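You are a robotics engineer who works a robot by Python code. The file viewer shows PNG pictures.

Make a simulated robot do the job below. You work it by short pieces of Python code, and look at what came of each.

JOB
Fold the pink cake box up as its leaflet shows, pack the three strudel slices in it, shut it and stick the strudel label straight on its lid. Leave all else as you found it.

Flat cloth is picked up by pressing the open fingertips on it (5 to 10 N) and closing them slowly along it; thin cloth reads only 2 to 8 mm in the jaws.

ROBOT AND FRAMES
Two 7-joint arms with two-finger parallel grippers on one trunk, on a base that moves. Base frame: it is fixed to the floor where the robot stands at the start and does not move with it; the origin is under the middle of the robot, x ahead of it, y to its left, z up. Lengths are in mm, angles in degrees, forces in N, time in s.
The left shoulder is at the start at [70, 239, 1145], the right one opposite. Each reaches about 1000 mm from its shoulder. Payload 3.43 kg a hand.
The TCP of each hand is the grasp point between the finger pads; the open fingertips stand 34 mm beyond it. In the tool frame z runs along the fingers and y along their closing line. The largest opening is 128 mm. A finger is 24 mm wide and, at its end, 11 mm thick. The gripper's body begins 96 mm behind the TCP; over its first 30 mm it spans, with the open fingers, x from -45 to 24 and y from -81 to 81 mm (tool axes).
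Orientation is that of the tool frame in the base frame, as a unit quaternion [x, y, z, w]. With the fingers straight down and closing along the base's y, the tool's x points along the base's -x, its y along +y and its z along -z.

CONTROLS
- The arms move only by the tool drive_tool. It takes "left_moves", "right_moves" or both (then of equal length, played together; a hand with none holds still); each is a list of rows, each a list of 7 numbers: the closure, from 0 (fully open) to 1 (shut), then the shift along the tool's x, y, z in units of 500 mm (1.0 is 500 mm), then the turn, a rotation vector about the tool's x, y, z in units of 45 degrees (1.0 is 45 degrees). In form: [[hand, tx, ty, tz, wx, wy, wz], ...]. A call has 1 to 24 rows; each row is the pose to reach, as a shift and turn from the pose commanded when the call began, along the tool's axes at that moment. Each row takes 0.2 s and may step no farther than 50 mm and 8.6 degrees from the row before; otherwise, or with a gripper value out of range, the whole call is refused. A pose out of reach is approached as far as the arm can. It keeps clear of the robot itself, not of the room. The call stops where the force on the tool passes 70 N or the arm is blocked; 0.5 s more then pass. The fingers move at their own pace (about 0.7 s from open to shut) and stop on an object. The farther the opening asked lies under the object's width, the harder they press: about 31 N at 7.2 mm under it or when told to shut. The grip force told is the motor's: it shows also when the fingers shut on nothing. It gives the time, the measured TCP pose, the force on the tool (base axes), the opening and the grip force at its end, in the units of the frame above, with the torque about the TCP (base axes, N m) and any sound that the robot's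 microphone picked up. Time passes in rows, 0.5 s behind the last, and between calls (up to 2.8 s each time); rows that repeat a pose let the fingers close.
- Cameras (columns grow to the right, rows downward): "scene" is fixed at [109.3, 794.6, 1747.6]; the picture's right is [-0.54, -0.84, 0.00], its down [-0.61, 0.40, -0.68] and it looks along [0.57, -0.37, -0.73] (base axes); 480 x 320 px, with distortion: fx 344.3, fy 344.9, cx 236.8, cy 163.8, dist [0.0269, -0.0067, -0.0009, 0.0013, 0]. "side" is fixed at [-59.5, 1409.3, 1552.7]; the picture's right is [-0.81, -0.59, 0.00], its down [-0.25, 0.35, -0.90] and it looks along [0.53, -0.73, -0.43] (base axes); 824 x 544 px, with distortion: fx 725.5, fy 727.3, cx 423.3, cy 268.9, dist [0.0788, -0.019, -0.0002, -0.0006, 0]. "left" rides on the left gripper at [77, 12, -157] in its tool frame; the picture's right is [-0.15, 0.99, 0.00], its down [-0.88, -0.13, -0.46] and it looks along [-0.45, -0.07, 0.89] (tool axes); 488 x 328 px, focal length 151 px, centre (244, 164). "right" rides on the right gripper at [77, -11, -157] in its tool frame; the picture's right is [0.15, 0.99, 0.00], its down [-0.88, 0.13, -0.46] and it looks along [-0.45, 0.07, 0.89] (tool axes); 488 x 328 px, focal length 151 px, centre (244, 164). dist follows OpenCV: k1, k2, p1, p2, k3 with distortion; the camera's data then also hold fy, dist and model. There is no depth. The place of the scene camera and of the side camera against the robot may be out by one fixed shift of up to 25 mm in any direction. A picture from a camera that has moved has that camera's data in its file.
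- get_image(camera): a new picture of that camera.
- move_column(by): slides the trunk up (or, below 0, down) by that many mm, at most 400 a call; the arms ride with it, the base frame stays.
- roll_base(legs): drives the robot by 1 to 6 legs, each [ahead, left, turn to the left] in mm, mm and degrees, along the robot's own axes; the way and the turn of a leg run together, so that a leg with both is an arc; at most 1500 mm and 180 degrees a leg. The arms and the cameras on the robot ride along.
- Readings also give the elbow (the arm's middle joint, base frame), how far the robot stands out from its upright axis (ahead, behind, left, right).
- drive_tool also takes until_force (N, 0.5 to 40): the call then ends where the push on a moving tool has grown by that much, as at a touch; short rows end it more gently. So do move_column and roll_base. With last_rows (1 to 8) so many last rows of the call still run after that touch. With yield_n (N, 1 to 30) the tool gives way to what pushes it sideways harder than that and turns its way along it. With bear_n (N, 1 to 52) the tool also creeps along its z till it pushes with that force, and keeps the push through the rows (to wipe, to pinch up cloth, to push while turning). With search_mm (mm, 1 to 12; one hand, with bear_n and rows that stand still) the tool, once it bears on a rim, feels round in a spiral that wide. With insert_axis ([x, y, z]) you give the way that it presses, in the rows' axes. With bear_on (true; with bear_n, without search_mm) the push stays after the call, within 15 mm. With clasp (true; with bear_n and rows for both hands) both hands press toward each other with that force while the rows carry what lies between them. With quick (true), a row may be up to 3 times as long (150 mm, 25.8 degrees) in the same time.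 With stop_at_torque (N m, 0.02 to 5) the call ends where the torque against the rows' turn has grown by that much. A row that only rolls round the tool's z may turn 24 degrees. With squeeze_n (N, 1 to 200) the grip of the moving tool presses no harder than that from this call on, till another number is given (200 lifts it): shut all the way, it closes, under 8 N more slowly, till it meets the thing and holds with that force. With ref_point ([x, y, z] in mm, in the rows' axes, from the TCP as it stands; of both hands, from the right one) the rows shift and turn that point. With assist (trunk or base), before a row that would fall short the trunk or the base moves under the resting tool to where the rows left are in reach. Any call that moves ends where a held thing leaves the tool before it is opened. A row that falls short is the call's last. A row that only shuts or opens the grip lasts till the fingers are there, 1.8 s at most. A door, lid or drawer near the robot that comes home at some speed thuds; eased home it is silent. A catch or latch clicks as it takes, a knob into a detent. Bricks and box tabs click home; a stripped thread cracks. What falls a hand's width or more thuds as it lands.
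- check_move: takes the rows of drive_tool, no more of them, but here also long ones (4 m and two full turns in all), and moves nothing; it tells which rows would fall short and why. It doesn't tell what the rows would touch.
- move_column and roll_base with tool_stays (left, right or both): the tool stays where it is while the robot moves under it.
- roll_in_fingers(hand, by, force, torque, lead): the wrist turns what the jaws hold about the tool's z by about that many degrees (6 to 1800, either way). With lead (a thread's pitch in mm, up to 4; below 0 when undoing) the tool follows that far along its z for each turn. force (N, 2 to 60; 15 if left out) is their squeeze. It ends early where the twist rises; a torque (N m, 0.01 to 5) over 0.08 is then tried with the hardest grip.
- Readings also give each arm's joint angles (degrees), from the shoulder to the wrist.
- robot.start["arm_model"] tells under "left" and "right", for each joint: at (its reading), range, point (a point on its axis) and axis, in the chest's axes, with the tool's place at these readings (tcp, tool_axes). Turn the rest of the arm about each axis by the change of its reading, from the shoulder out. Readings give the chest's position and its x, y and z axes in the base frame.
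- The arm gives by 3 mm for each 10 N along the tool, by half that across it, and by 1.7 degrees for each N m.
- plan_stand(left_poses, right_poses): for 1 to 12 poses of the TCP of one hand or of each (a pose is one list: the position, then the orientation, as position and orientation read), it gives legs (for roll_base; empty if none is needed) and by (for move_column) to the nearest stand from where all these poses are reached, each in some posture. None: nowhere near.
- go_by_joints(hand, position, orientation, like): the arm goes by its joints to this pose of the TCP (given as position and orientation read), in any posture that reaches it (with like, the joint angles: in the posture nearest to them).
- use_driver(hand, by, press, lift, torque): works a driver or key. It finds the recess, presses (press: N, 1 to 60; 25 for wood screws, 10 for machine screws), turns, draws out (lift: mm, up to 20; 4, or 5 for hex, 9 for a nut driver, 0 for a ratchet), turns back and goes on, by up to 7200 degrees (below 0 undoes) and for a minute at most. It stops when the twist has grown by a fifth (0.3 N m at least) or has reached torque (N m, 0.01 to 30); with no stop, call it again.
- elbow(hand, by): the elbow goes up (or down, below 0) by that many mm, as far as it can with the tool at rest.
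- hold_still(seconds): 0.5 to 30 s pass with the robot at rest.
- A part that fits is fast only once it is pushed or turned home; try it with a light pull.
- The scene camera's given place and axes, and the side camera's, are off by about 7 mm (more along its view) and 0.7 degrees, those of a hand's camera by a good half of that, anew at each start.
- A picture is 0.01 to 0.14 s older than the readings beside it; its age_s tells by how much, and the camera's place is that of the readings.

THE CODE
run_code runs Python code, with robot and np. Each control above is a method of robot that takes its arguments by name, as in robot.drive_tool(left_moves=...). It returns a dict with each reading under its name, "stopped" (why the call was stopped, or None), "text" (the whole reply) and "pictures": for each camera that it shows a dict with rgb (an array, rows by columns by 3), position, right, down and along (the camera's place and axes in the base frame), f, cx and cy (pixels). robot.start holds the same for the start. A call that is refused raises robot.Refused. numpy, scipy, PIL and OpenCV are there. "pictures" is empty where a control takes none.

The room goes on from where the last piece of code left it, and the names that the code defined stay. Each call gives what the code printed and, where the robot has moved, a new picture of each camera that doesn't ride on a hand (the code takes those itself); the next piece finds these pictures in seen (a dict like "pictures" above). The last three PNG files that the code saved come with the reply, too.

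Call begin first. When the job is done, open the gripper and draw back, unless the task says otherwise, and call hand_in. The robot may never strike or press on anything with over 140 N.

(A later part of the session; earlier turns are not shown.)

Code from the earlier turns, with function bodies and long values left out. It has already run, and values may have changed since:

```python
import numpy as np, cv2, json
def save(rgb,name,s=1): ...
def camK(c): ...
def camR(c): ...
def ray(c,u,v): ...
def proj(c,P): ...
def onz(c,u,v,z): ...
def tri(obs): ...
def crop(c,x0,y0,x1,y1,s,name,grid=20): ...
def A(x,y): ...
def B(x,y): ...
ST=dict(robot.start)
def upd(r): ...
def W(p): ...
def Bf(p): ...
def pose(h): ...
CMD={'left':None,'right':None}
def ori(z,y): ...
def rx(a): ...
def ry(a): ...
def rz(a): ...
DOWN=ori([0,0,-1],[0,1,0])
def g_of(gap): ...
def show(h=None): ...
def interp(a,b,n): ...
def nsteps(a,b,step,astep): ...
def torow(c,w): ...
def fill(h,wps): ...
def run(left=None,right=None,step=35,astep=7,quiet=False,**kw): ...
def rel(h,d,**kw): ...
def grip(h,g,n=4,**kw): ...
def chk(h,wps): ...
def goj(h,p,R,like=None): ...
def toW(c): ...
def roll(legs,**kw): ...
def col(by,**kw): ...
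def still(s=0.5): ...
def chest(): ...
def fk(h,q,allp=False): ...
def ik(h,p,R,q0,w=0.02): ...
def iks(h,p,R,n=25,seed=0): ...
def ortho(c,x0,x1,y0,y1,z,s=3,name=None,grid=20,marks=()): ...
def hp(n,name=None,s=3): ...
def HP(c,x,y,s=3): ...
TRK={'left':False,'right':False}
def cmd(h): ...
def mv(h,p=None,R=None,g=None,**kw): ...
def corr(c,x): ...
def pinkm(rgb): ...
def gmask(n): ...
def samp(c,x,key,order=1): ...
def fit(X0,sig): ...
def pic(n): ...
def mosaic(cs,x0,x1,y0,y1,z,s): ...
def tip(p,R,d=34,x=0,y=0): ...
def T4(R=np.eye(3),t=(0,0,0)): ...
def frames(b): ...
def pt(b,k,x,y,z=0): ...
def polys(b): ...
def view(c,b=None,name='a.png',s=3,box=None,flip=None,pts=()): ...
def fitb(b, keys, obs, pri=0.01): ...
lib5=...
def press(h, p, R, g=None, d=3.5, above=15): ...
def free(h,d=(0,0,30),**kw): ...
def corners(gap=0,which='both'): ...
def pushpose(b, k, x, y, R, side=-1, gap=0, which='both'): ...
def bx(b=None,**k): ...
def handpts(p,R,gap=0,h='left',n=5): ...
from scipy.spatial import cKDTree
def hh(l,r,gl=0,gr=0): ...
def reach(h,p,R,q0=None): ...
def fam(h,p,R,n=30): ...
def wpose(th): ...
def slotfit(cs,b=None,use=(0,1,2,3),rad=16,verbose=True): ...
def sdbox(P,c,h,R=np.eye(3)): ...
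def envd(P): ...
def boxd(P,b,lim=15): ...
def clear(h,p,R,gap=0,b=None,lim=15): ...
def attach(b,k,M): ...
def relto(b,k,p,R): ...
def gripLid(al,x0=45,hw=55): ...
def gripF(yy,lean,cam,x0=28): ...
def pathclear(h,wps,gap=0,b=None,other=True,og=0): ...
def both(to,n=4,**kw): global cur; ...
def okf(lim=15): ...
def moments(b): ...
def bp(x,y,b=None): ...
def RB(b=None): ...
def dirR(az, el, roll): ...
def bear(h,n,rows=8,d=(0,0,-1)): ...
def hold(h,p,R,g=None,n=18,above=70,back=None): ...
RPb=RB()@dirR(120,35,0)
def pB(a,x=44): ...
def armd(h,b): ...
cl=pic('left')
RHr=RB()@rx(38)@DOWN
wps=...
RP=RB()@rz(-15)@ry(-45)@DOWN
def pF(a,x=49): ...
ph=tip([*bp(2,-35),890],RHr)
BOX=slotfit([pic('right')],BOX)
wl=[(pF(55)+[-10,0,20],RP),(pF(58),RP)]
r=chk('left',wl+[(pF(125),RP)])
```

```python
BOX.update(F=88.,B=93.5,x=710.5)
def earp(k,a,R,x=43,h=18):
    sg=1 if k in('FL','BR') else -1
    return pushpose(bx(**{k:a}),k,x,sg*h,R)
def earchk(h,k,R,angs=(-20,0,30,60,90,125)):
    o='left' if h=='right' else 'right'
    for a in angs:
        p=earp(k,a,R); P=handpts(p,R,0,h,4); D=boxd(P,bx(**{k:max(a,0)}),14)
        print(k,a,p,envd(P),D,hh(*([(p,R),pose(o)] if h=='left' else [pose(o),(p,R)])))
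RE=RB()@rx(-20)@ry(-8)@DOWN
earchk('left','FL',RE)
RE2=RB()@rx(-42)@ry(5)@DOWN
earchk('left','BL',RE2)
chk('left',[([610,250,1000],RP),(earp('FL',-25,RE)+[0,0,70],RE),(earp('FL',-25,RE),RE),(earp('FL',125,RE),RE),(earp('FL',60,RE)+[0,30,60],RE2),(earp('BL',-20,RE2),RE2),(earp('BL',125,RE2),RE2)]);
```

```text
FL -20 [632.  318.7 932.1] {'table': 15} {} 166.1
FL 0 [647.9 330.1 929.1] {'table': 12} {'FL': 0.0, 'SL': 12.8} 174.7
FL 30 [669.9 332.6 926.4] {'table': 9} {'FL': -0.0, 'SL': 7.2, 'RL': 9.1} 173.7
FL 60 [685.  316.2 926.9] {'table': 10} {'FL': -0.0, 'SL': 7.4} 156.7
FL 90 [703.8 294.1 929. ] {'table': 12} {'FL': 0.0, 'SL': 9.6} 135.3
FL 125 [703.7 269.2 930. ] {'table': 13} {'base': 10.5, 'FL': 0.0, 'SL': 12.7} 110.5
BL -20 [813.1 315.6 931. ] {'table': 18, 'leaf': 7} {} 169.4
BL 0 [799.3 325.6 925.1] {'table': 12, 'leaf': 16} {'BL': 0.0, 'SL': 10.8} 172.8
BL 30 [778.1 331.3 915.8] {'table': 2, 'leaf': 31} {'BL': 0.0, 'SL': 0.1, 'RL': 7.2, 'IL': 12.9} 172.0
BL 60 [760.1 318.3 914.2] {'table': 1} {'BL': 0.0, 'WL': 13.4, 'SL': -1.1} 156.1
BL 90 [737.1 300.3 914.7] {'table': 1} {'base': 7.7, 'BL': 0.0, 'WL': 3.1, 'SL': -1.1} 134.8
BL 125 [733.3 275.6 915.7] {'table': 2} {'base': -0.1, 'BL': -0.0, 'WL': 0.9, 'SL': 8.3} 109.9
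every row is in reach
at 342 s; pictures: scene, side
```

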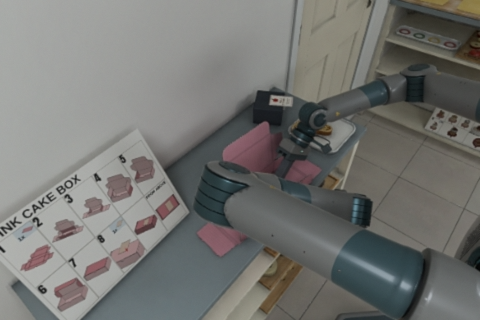

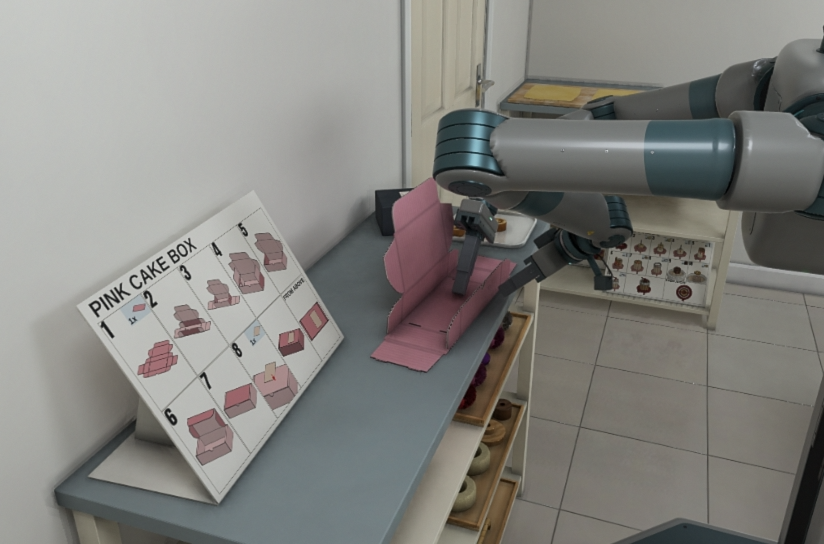

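```python
def lean(sg,phi,psi,b=None): return RB(b)@rx(-sg*phi)@ry(-psi)@DOWN
def earp(k,a,R,x=43,zl=891.):
    sg=1 if k in('FL','BR') else -1
    p=pushpose(bx(**{k:a}),k,x,sg*20,R); p[2]+=zl-(corners()@R.T+p)[:,2].min(); return p
def earwp(k,a):
    sg=1 if k[1]=='L' else -1
    if k[0]=='F': R=lean(sg,20,8)
    else: R=lean(sg,np.interp(a,[-20,30,60,90,125],[48,44,34,25,20]),np.interp(a,[-20,20,60,90,125],[0,0,10,15,15]))
    return (earp(k,a,R),R)
def earchk(h,k,angs=(-14,0,30,60,90,125)):
    o='left' if h=='right' else 'right'
    for a in angs:
        p,R=earwp(k,a); P=handpts(p,R,0,h,4); D=boxd(P,bx(**{k:max(a,0)}),14)
        print(k,a,envd(P),D,hh(*([(p,R),pose(o)] if h=='left' else [pose(o),(p,R)])))
def earfold(h,k,to=124,a0=-14,dwell=2):
    run(**{h:[earwp(k,a) for a in [x for x in (a0,5,20,35,50,65,80,95,110) if a0<=x<to-5]+[to]]},step=7,astep=4); still(dwell); show(h)
    run(**{h:[earwp(k,a) for a in (105,88,72)]},step=9,astep=4); BOX[k]=to-32.
p,R=earwp('FL',-22)
wl=[([600,220,975],RP),(p+[-5,0,55],R),(p,R)]; pathclear('left',wl,0,BOX); run(left=wl)
earfold('left','FL')
earchk('left','BL')
view(pic('right'),BOX,'a.png',4,(100,100,300,260)); cs=pic('side'); view(cs,BOX,'c.png',4,(340,160,550,390));
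```

```text
env {'table': 11} box {'F': 17.8, 'FL': 16.3, 'SL': 19.4} hands 77
left p [702.8 271.8 929.2] z [0.11, -0.35, -0.93] y [0.08, 0.94, -0.34] F [-0.3  1.2 -0.1] gap 0.1 gf 24.0
BL -14 {'table': 11, 'leaf': 11, 'leafst': 37} {'BL': 10.3, 'SL': 11.9} 170.9
BL 0 {'table': 11, 'leaf': 21} {'BL': -0.2, 'SL': 8.5} 173.1
BL 30 {'table': 11} {'BL': 0.3, 'SL': 8.5, 'RL': 12.3} 172.1
BL 60 {'table': 11} {'BL': 0.1, 'SL': 8.5} 156.1
BL 90 {'table': 11} {'FL': 11.4, 'BL': 0.0, 'SL': 8.5} 134.5
BL 125 {'table': 11} {'base': 8.5, 'FL': -1.0, 'BL': -0.2, 'SL': 12.3} 107.5
at 354 s; pictures: scene, side, a.png, c.png
```

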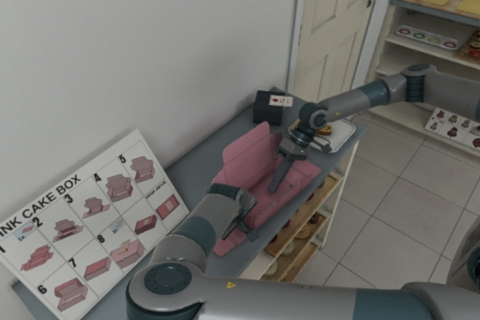

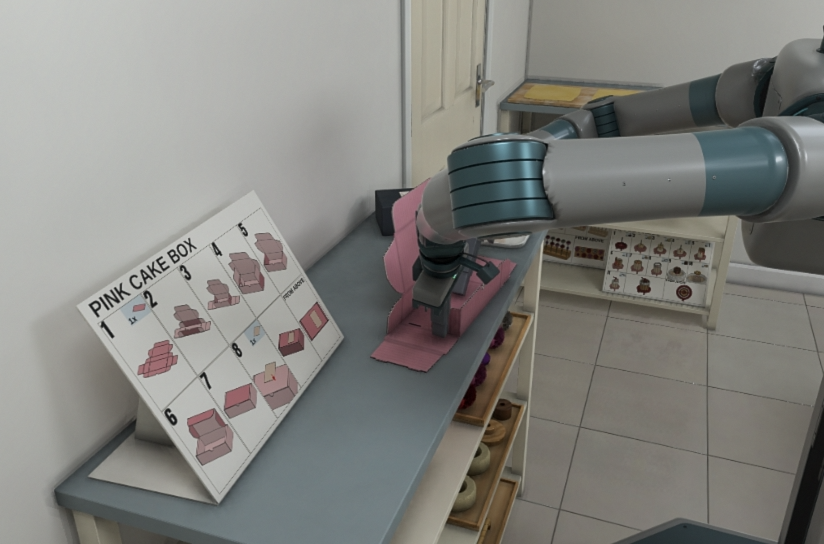

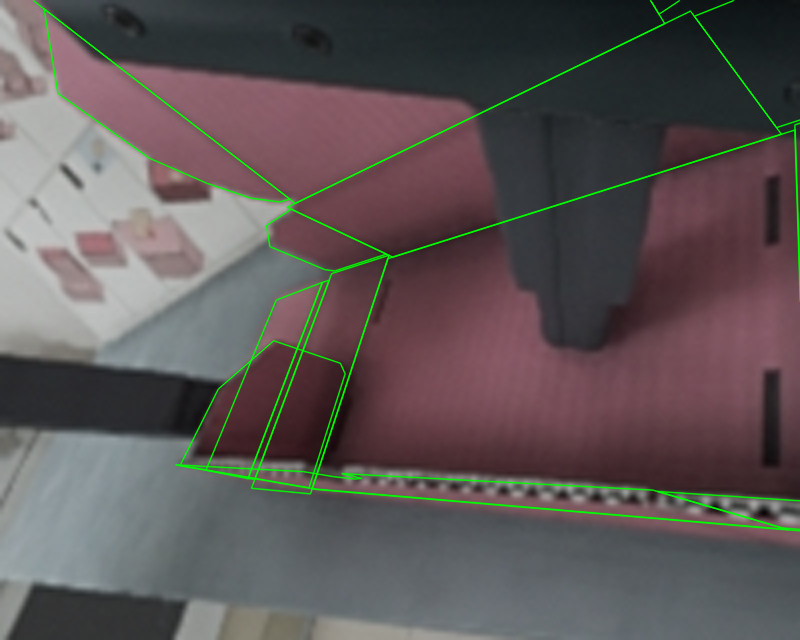

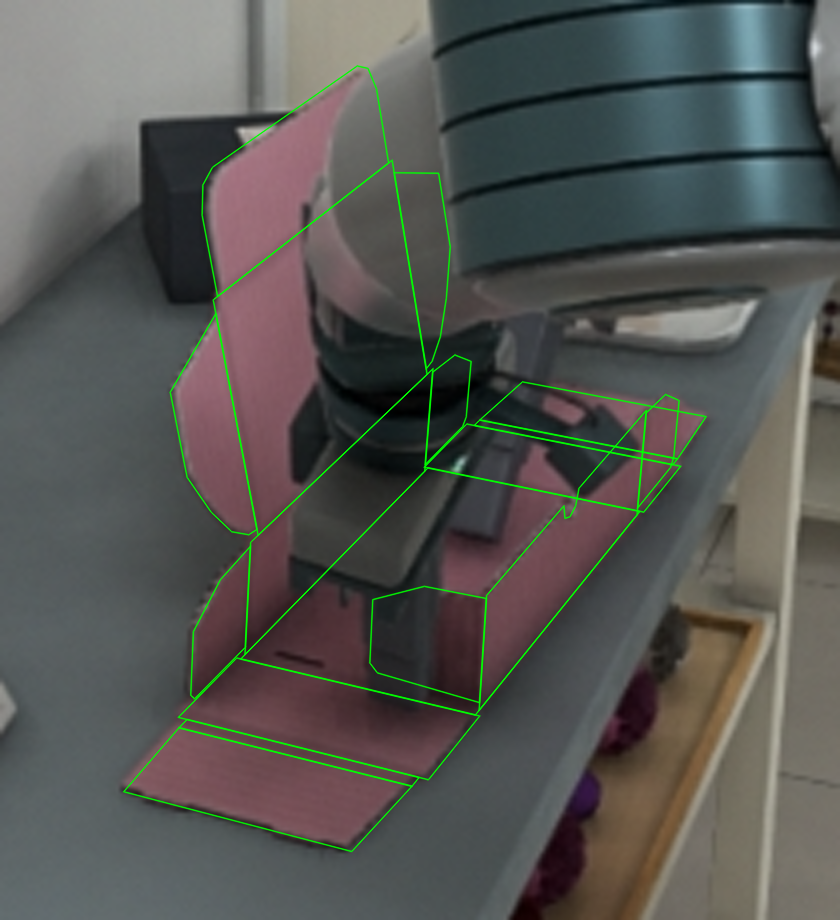

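```python
BOX['FL']=94.
def earwp(k,a):
    sg=1 if k[1]=='L' else -1
    if k[0]=='F': R=lean(sg,20,8); x=43
    else: R=lean(sg,np.interp(a,[-20,30,60,90,125],[48,44,36,32,30]),np.interp(a,[-20,20,60,90,125],[3,3,7,7,6])); x=np.interp(a,[60,125],[42,36])
    return (earp(k,a,R,x),R)
earchk('left','BL')
p,R=earwp('BL',-14)
wl=[(pose('left')[0]+[10,45,15],lean(1,35,5)),(p+[-40,55,15],R),(p+[0,45,8],R),(p,R)]; pathclear('left',wl,0,BOX); r=chk('left',wl)
```

```text
BL -14 {'table': 11, 'leaf': 18} {'BL': 9.9, 'SL': 11.8} 169.9
BL 0 {'table': 11, 'leaf': 28} {'BL': -0.3, 'SL': 8.5} 172.1
BL 30 {'table': 11} {'BL': 0.3, 'SL': 8.5, 'RL': 12.9} 171.3
BL 60 {'table': 11} {'BL': 0.1, 'SL': 8.5} 155.7
BL 90 {'table': 11} {'FL': 14.0, 'BL': 0.0, 'SL': 8.5} 134.6
BL 125 {'table': 11} {'base': 8.5, 'FL': 4.7, 'BL': -0.2, 'SL': 10.3} 112.5
env {'table': 11, 'leaf': 18} box {'SL': 11.8, 'BL': 9.0, 'IL': 17.1, 'RL': 16.4} hands 158
every row is in reach
at 354 s; pictures: scene, side
```

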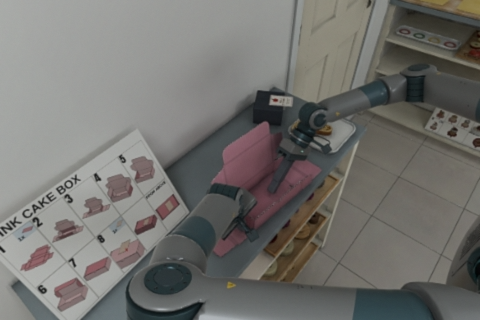

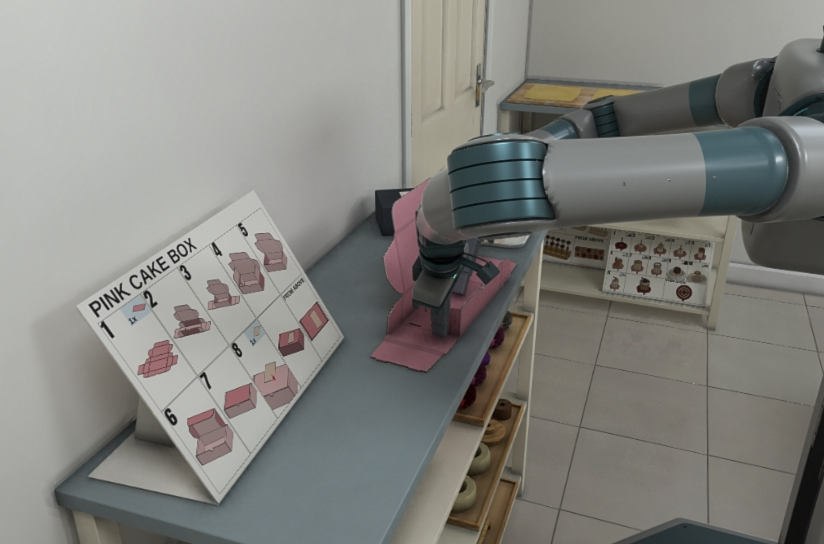

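```python
lib5=lib5.replace("((55,105),(sy-25,sy+25),(-195,-145))]","((55,105),(sy-25,sy+25),(-195,-145)),((-70,-45),(-28,28),(-200,-140))]")
exec(lib5[lib5.index('def handpts'):lib5.index('from scipy.spatial import cKD')])
pathclear('left',wl,0,BOX)
run(left=wl[:2]); r=run(left=wl[2:],step=10,until_force=6); show('left')
if not r['stopped']:
    earfold('left','BL',to=123)
    mv('left',pose('left')[0]+[-20,70,70],lean(1,25,8))
    cl=pic('left'); BOX=slotfit([cl,pic('right')],BOX,use=(2,3)); view(cl,BOX,'a.png',4,(150,90,380,280)); view(pic('right'),BOX,'b.png',4,(100,100,300,260));
```

```text
env {'table': 11, 'leaf': 18} box {'SL': 11.8, 'BL': 9.0, 'IL': 17.1, 'RL': 16.4} hands 158
left p [804.6 322.3 924.1] z [-0.01, -0.74, -0.67] y [0.06, 0.67, -0.74] F [0.3 0.6 0.2] gap 0.1 gf 24.2
left p [730.4 276.  926.4] z [0.06, -0.51, -0.86] y [0.08, 0.86, -0.5] F [0.4 0.8 0. ] gap 0.1 gf 24.0
right 3 0.97 [732.1  61.2]
too few slots
at 370 s; pictures: scene, side, a.png, b.png
```

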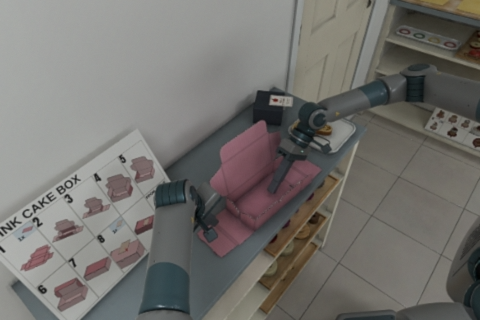

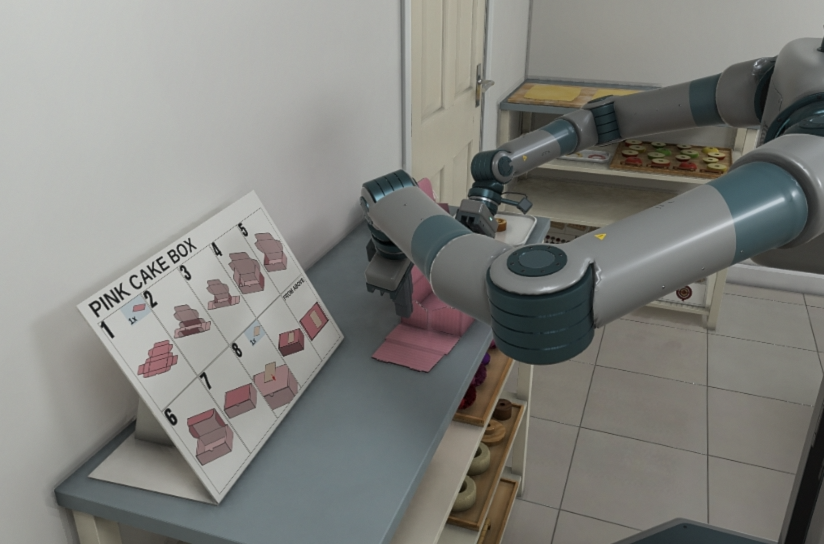

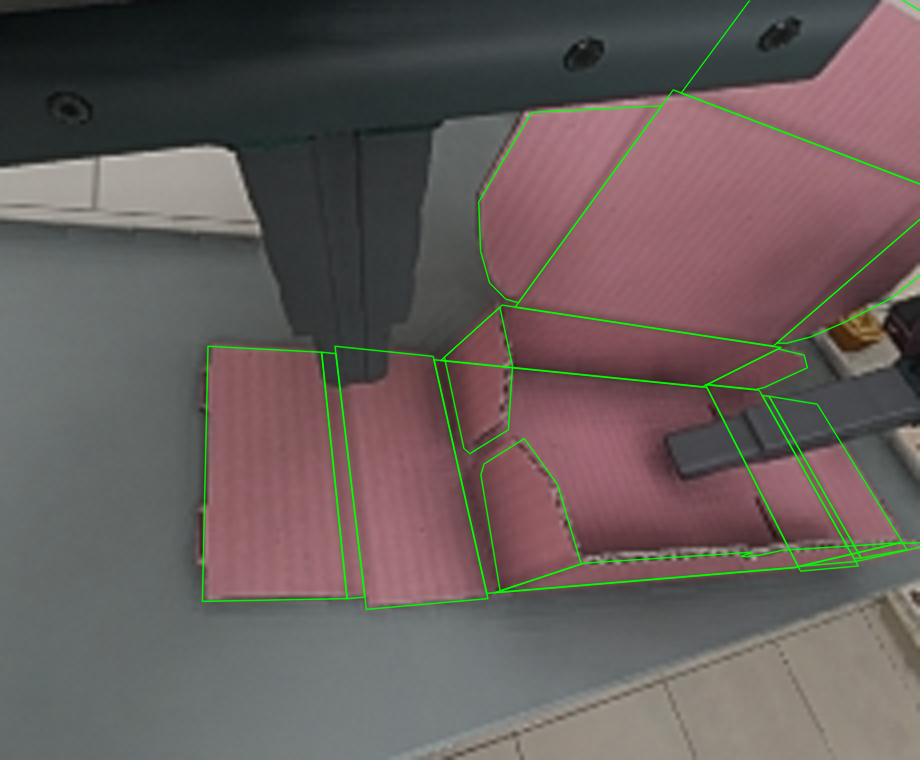

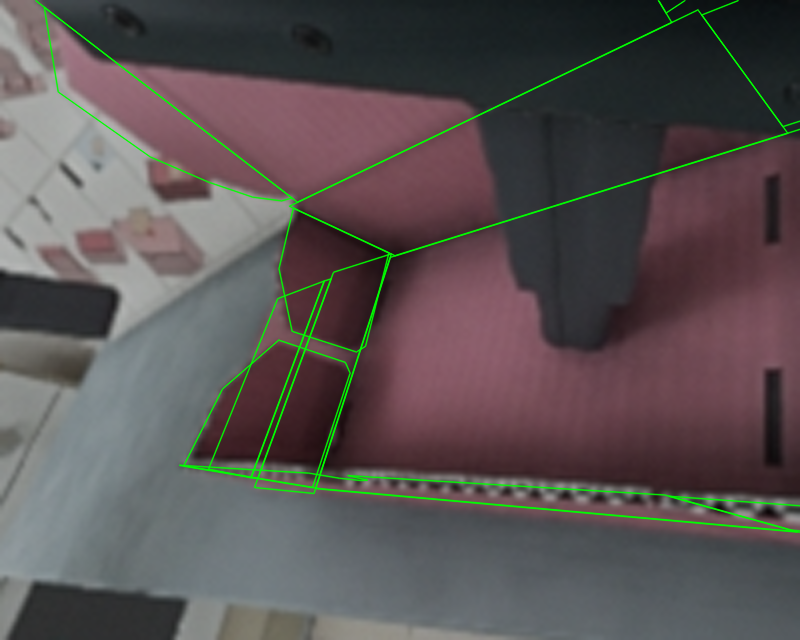

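```python
BOX.update(FL=92.,BL=86.,B=92.)
TRK['right']=False
p,R=pose('right'); mv('right',p+[-8,-60,85],R)
p,R=earwp('FR',-22)
wr=[(p+[-5,0,70],R),(p,R)]; pathclear('right',wr,0,BOX); run(right=wr)
RHl=lean(1,33,3)
ph=tip([*bp(-5,25),890],RHl); print(clear('left',ph,RHl,0,BOX,20))
hold('left',bp(-5,25),RHl,1.0,n=16,above=80,back=[0,.45,1])
earchk('right','FR',(0,60,125))
earfold('right','FR',to=123)
earchk('right','BR')
p,R=earwp('BR',-14)
wr=[(pose('right')[0]+[0,-45,15],lean(-1,35,5)),(p+[-40,-50,25],R),(p+[0,-40,15],R),(p,R)]; pathclear('right',wr,0,BOX); r=chk('right',wr)
view(pic('left'),BOX,'a.png',4,(150,90,400,280));
```

```text
short right 10.0
env {'table': 13} box {'FR': 16.3, 'SR': 19.4} hands 287
({'table': 3}, {'base': 1.0, 'WL': 16.7})
touch dz -0.9 True
left p [707.  207.4 915.3] z [0.01, -0.55, -0.83] y [0.08, 0.83, -0.55] F [-0.7  2.7 14.8] gap 0.1 gf 23.9
FR 0 {'table': 12} {'FR': 0.1, 'SR': 11.6} 146.4
FR 60 {'table': 11} {'FR': 0.0, 'SR': 8.5} 133.7
FR 125 {'table': 11} {'base': 8.5, 'FR': -0.1, 'SR': 11.0} 87.4
right p [686.4  60.3 928.8] z [0.17, 0.32, -0.93] y [0.08, 0.94, 0.34] F [ 1.2 -0.6  0. ] gap 0.2 gf 24.3
BR -14 {'table': 11, 'tray': 16} {'BR': 9.9, 'SR': 12.1} 161.9
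BR 0 {'table': 11, 'tray': 18} {'BR': -0.4, 'SR': 8.5} 163.5
BR 30 {'table': 11, 'tray': 24} {'BR': 0.1, 'SR': 8.5, 'RR': 12.9} 160.7
BR 60 {'table': 11} {'BR': 0.1, 'SR': 8.5} 143.9
BR 90 {'table': 11} {'FR': 13.6, 'BR': 0.0, 'SR': 8.5} 122.2
BR 125 {'table': 11} {'base': 8.5, 'FR': 4.8, 'BR': -0.1, 'SR': 10.3} 100.0
env {'table': 11, 'tray': 16} box {'SR': 12.1, 'BR': 9.9} hands 146
every row is in reach
at 390 s; pictures: scene, side, a.png
```

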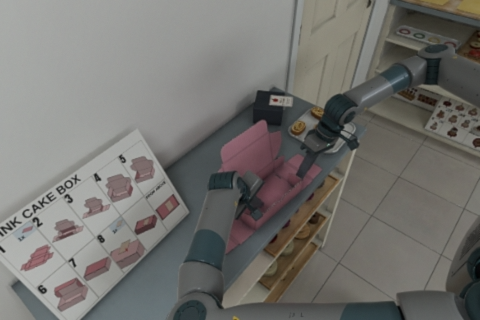

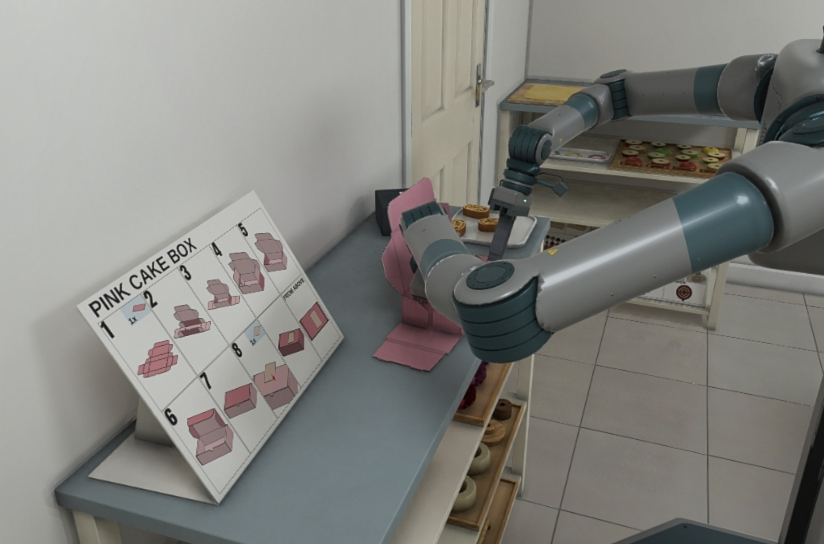

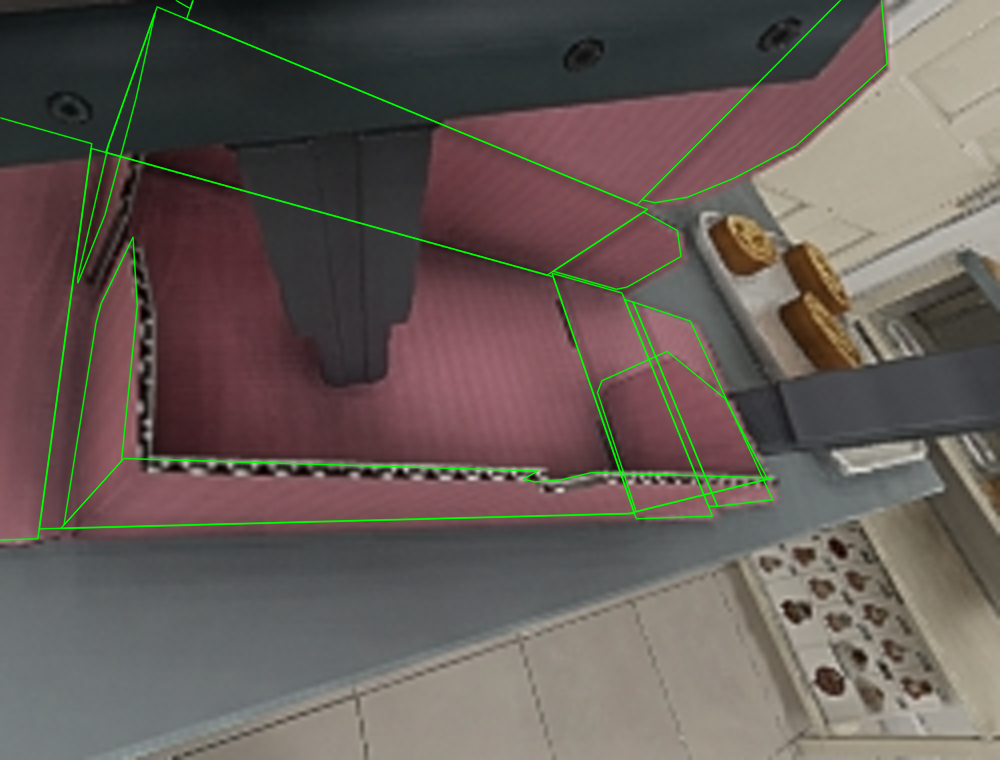

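```python
BOX.update(y=162.,x=709.8,FR=89.)
p,R=earwp('BR',-14)
wr=[(pose('right')[0]+[0,-45,18],lean(-1,30,5)),(p+[-40,-45,30],R),(p+[0,-38,18],R),(p,R)]; pathclear('right',wr,0,BOX)
run(right=wr[:2]); r=run(right=wr[2:],step=10,until_force=6); show('right')
if not r['stopped']:
    earfold('right','BR',to=126)
    mv('right',pose('right')[0]+[-20,-60,80],lean(-1,15,5))
    view(pic('left'),BOX,'a.png',4,(150,90,400,280)); view(pic('right'),BOX,'b.png',4,(100,100,340,280));
```

```text
env {'table': 11, 'tray': 16} box {'FR': 19.5, 'SR': 12.1, 'BR': 9.9} hands 143
right p [774.7 -11.3 923.4] z [0.12, 0.73, -0.67] y [0.06, 0.67, 0.74] F [ 0.1  0.4 -0.3] gap 0.2 gf 23.7
right p [713.7  52.3 927.9] z [0.15, 0.48, -0.86] y [0.08, 0.86, 0.5] F [ 0.1 -1.1  0.6] gap 0.2 gf 24.3
at 406 s; pictures: scene, side, a.png, b.png
```

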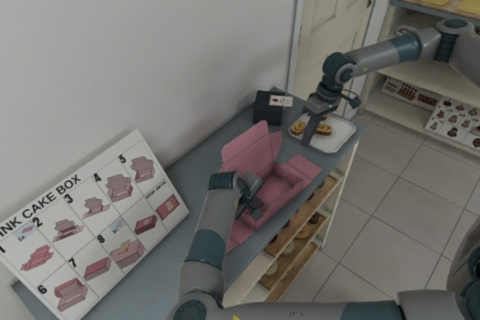

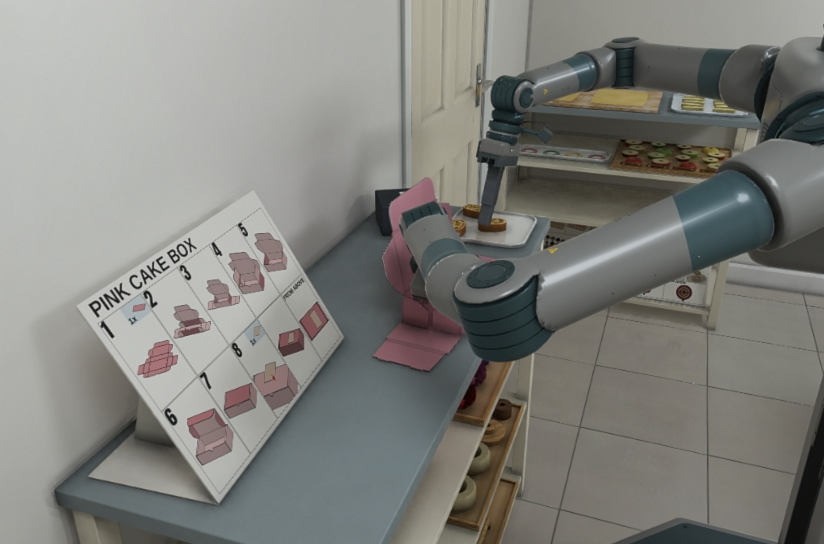

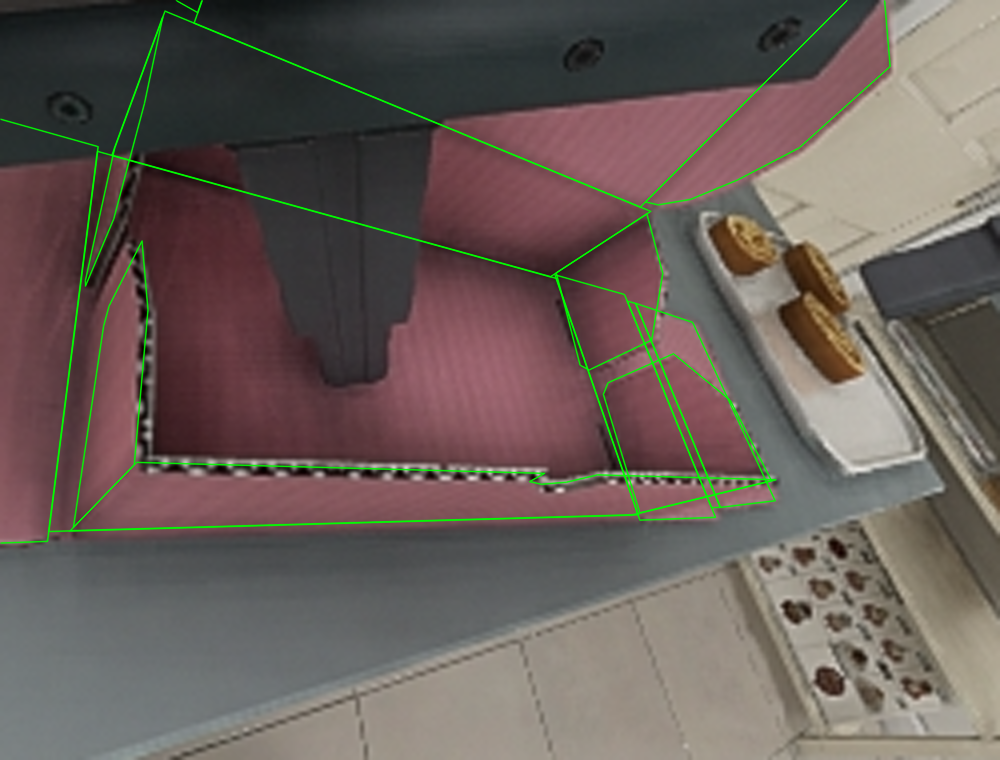

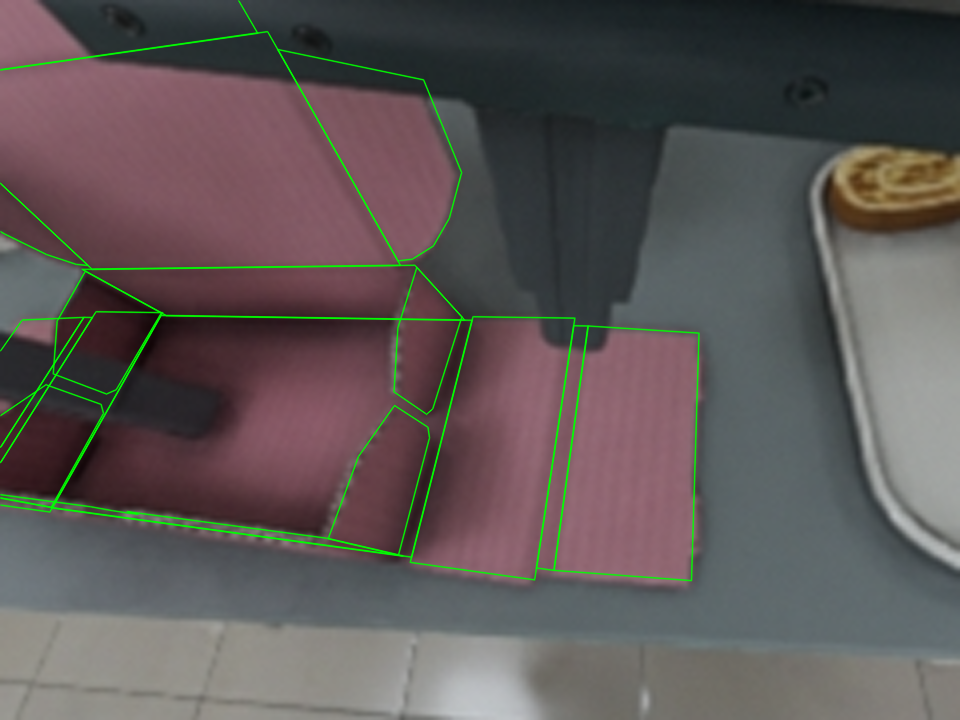

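```python
BOX.update(FR=90.,BR=91.)
def sideR(sg,out,b=None): return RB(b)@rx(-sg*out)@rz(sg*90)@DOWN   # closing along X, camera on the inner side, leaning out by 'out'
c0=pt(BOX,'IR',30,0)
wr=[(c0+[0,0,120],RB()@rz(-45)@DOWN),(c0+[0,20,110],sideR(-1,20),g_of(124))]; pathclear('right',wr,124,BOX); run(right=wr)
cr=pic('right'); view(cr,BOX,'a.png',5,(130,150,370,328)); show(); print(ST['right_joint angles'])
```

```text
env {} box {'WR': 6.8} hands 162
left p [707.2 207.2 915.3] z [0.01, -0.55, -0.83] y [0.08, 0.83, -0.55] F [-0.3  0.6 16.6] gap 0.1 gf 24.1
right p [692.3 -24.1 991.3] z [0.03, 0.34, -0.94] y [1.0, -0.09, -0.0] F [-0.6 -0.3  0.4] gap 124.5 gf 0.1
[83.0, 46.1, -90.8, 106.1, -87.4, 67.8, -27.0]
at 410 s; pictures: scene, side, a.png
```

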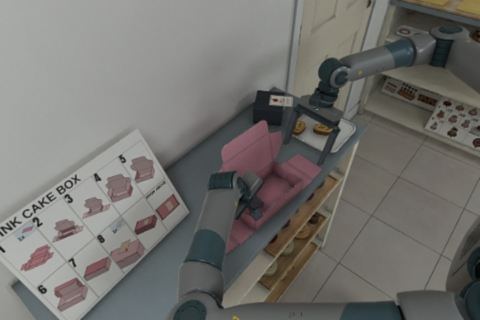

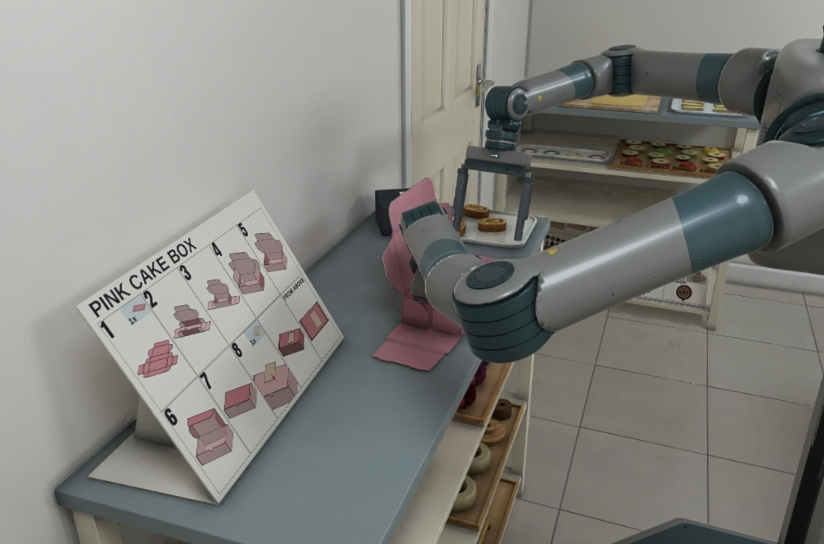

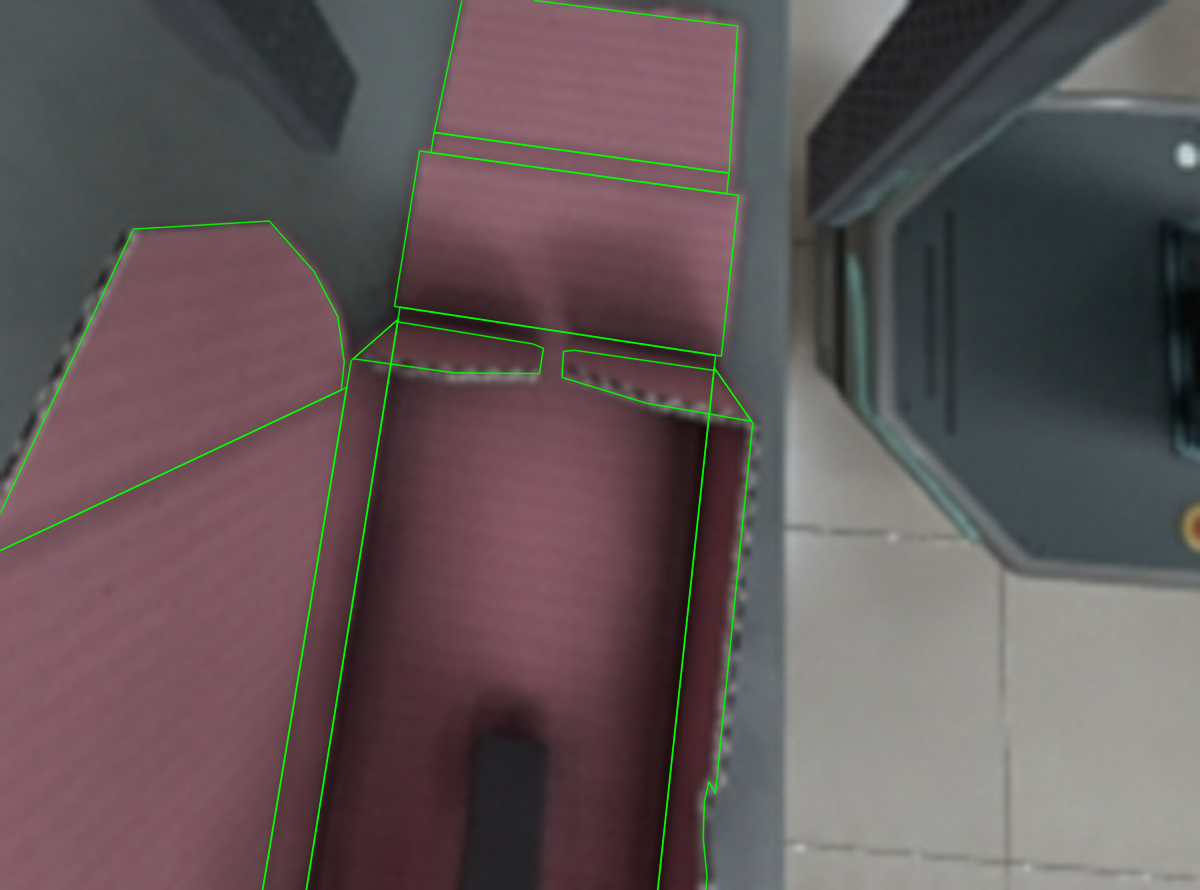

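```python
BOX.update(F=87.,B=92.)
pv,Rv=pose('right')
Rn=RB()@dirR(65,35,0)
def pL(d): return pushpose(bx(B=92-d,LID=-14-0.5*d),'LID',55,-72,Rn,side=1)
wr=[(pv+[-10,-25,25],None,1.0),(pL(-8)-Rn[:,2]*50,Rn),(pL(-6),Rn)]; pathclear('right',wr,0,BOX); 
run(right=wr); run(right=[(pL(d),Rn) for d in (0,6,11)],step=5); still(1.5); show('right')
run(right=[(pL(-6),Rn),(pL(-8)-Rn[:,2]*50,Rn),(pv+[-10,-25,25],Rv),(pv,Rv)])
cr=pic('right'); view(cr,BOX,'a.png',5,(130,150,370,328));
```

```text
env {} box {'LID': 14.9} hands 104
right p [ 773.7   68.3 1014.9] z [0.41, 0.71, -0.57] y [0.86, -0.5, 0.0] F [-0.6  0.1  0.3] gap 0.0 gf 23.5
at 420 s; pictures: scene, side, a.png
```

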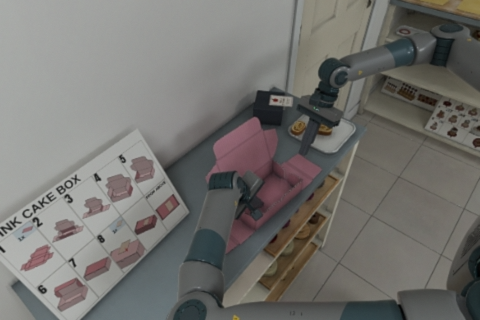

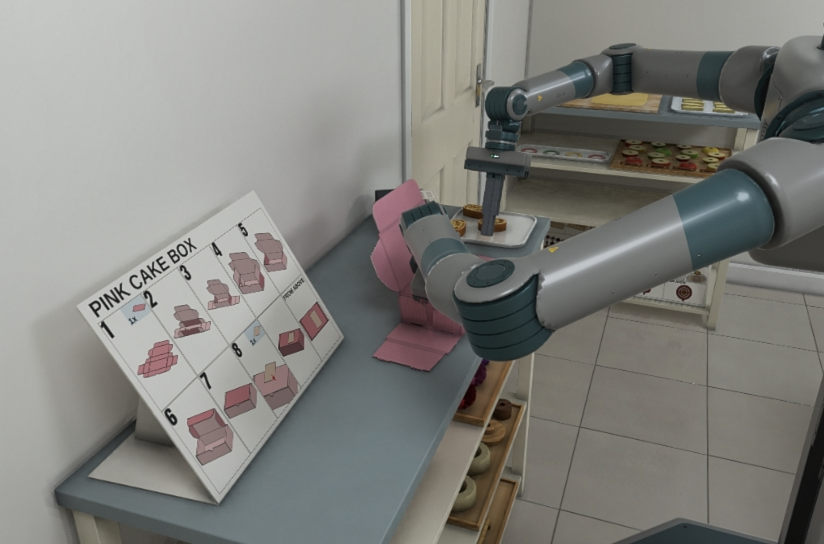

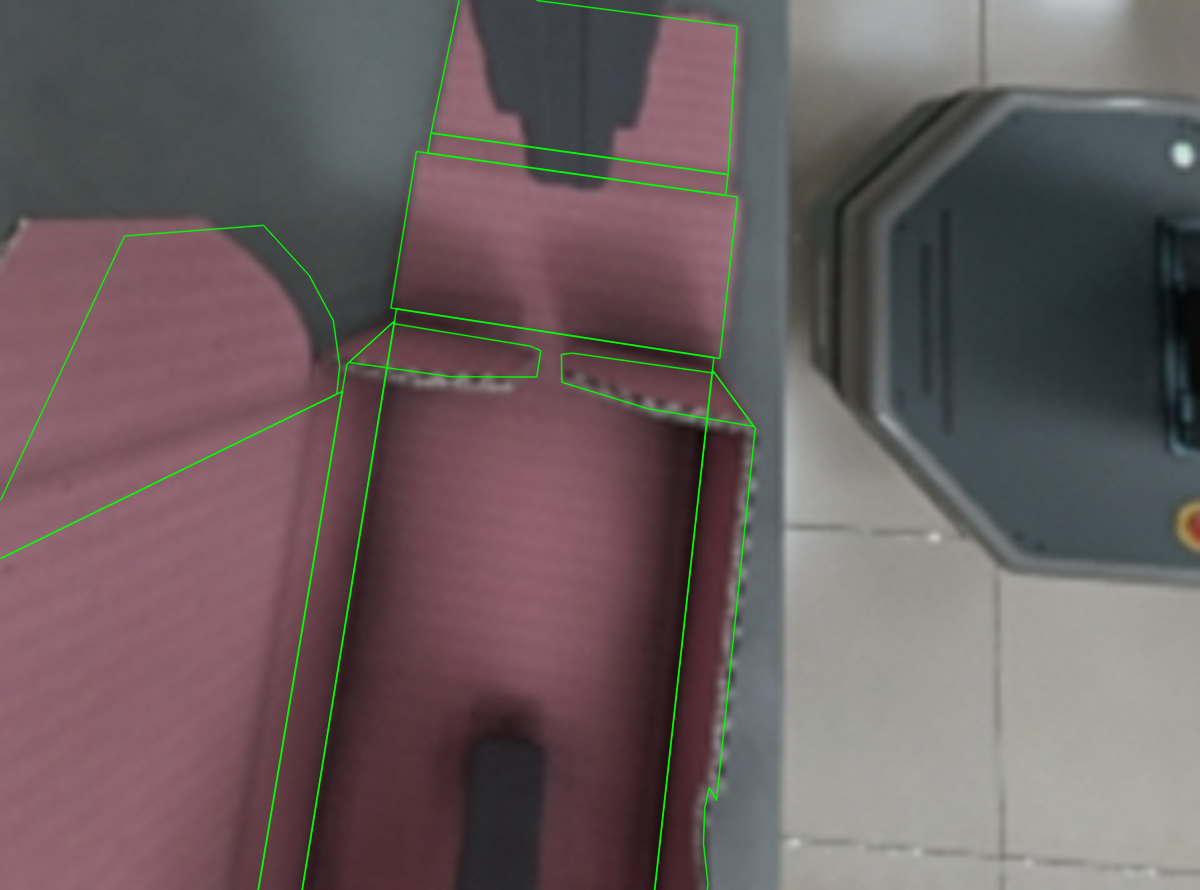

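```python
BOX.update(B=85.5,LID=-16.,y=161.3)
def sidegrab(h,sg,x=32):
    k='IL' if sg>0 else 'IR'; R=sideR(sg,0); c=pt(BOX,k,x,0); t=np.array([c[0],c[1],914.])
    TRK[h]=False
    run(**{h:[(t+[0,0,60],R,g_of(124)),(t+[0,0,12],R)]}); mv(h,t+[0,0,6],R)
    r=mv(h,t+[0,0,-6],R,step=2,until_force=3,quiet=True); show(h)
    TRK[h]=True; CMD[h]=None
    if pose(h)[0][2]<915.3:
        mv(h,cmd(h)[0]+[0,0,-0.7]); grip(h,g_of(80),n=8,squeeze_n=9); show(h)
def sidepose(sg,S,G,outmax=35,x=26):
    s='L' if sg>0 else 'R'; e=min(S,22)
    b=bx(**{'S'+s:S,'R'+s:0.36*e+0.05*(S-e),'I'+s:0.28*e+0.04*(S-e)})
    c=pt(b,'I'+s,x,0); R=sideR(sg,outmax*min(1,S/50)); return (c-R@G,R),b
sidegrab('right',-1)
p,R=cmd('right'); Gs=R.T@(pt(BOX,'IR',26,0)-p); print(Gs)
for S in (20,40,55,65): w,b=sidepose(-1,S,Gs); print(S,clear('right',*w,112,b))
run(right=[sidepose(-1,S,Gs)[0] for S in (3,6,10,15)],step=4,astep=3); show('right')
view(pic('right'),sidepose(-1,15,Gs)[1],'a.png',4,(120,110,380,300));
```

```text
right p [692.6 -44.4 913. ] z [0.0, 0.0, -1.0] y [1.0, -0.09, 0.0] F [ 0.1 -0.4 -0.4] gap 124.4 gf 0.1
right p [692.5 -44.8 912.8] z [0.0, 0.01, -1.0] y [1.0, -0.09, 0.0] F [-1.   0.4  1.9] gap 109.2 gf 6.8
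[ 4.9 -1.3 31. ]
20 ({'table': 32}, {'IR': -0.7})
40 ({}, {'IR': -0.7})
55 ({}, {'WR': 13.4, 'IR': -1.0})
65 ({}, {'WR': 3.5, 'IR': -0.9})
right p [691.4 -45.3 941.9] z [0.02, 0.18, -0.98] y [1.0, -0.09, 0.0] F [-1.6 -0.9 -1.3] gap 109.3 gf 7.5
at 429 s; pictures: scene, side, a.png
```

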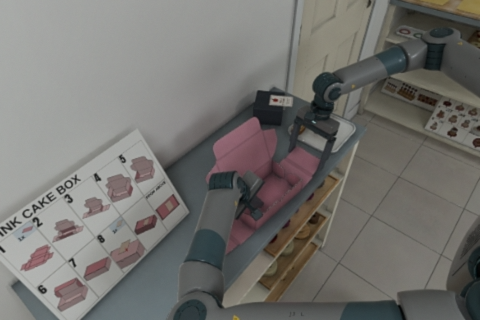

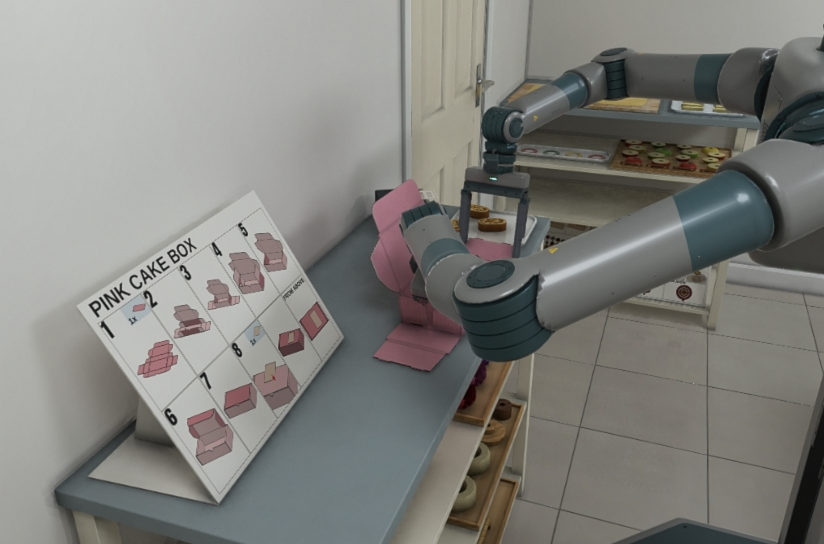

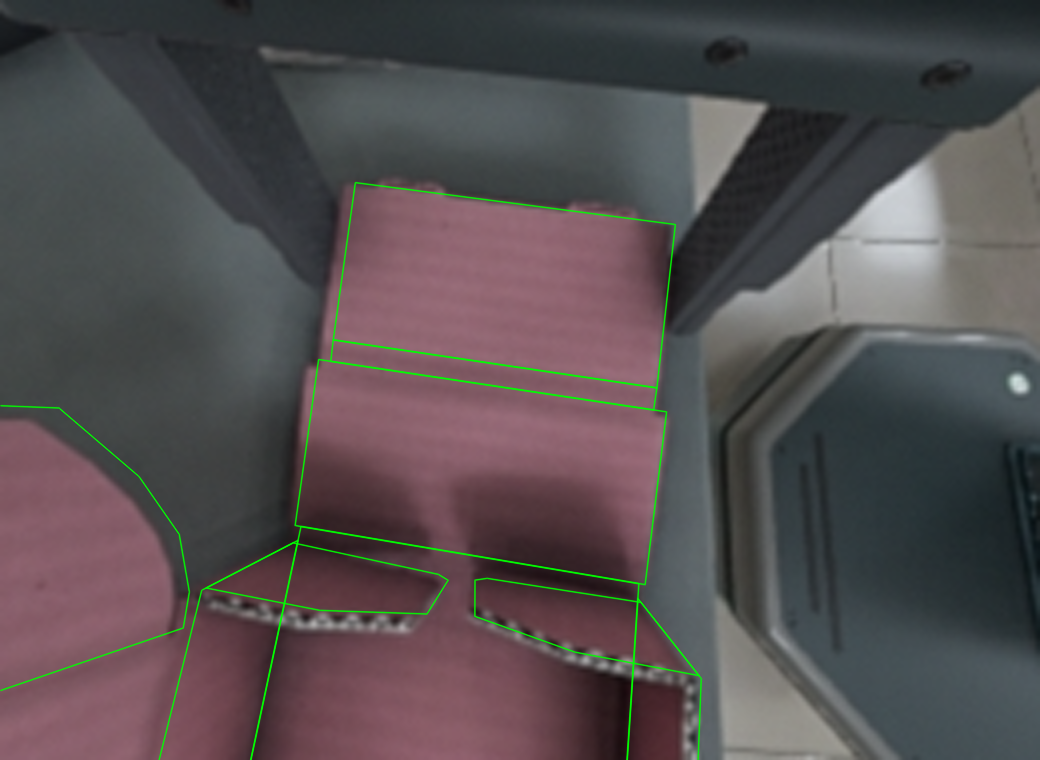

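```python
r=run(right=[sidepose(-1,S,Gs)[0] for S in (20,26,32,38,44,50,55,59)],step=5,astep=3); show('right')
if not r['stopped']:
    view(pic('right'),sidepose(-1,59,Gs)[1],'a.png',3,(120,110,380,300)); still(3)
    w=sidepose(-1,59,Gs)[0]
    c=pt(bx(SR=42,RR=3,IR=2),'IR',26,0); mv('right',c-w[1]@Gs,w[1],step=5)
    grip('right',g_of(126),n=3,squeeze_n=200); TRK['right']=False
    mv('right',pose('right')[0]-w[1][:,2]*50,w[1])
    cr=pic('right'); view(cr,bx(SR=38),'b.png',3,(120,110,380,300)); view(pic('left'),bx(SR=38),'c.png',4,(150,90,400,280))
```

```text
right p [695.9  -8.4 987.4] z [0.06, 0.57, -0.82] y [1.0, -0.09, 0.0] F [-0.5  0.9 -2. ] gap 109.2 gf 5.6
at 440 s; pictures: scene, side, a.png, b.png, c.png
```

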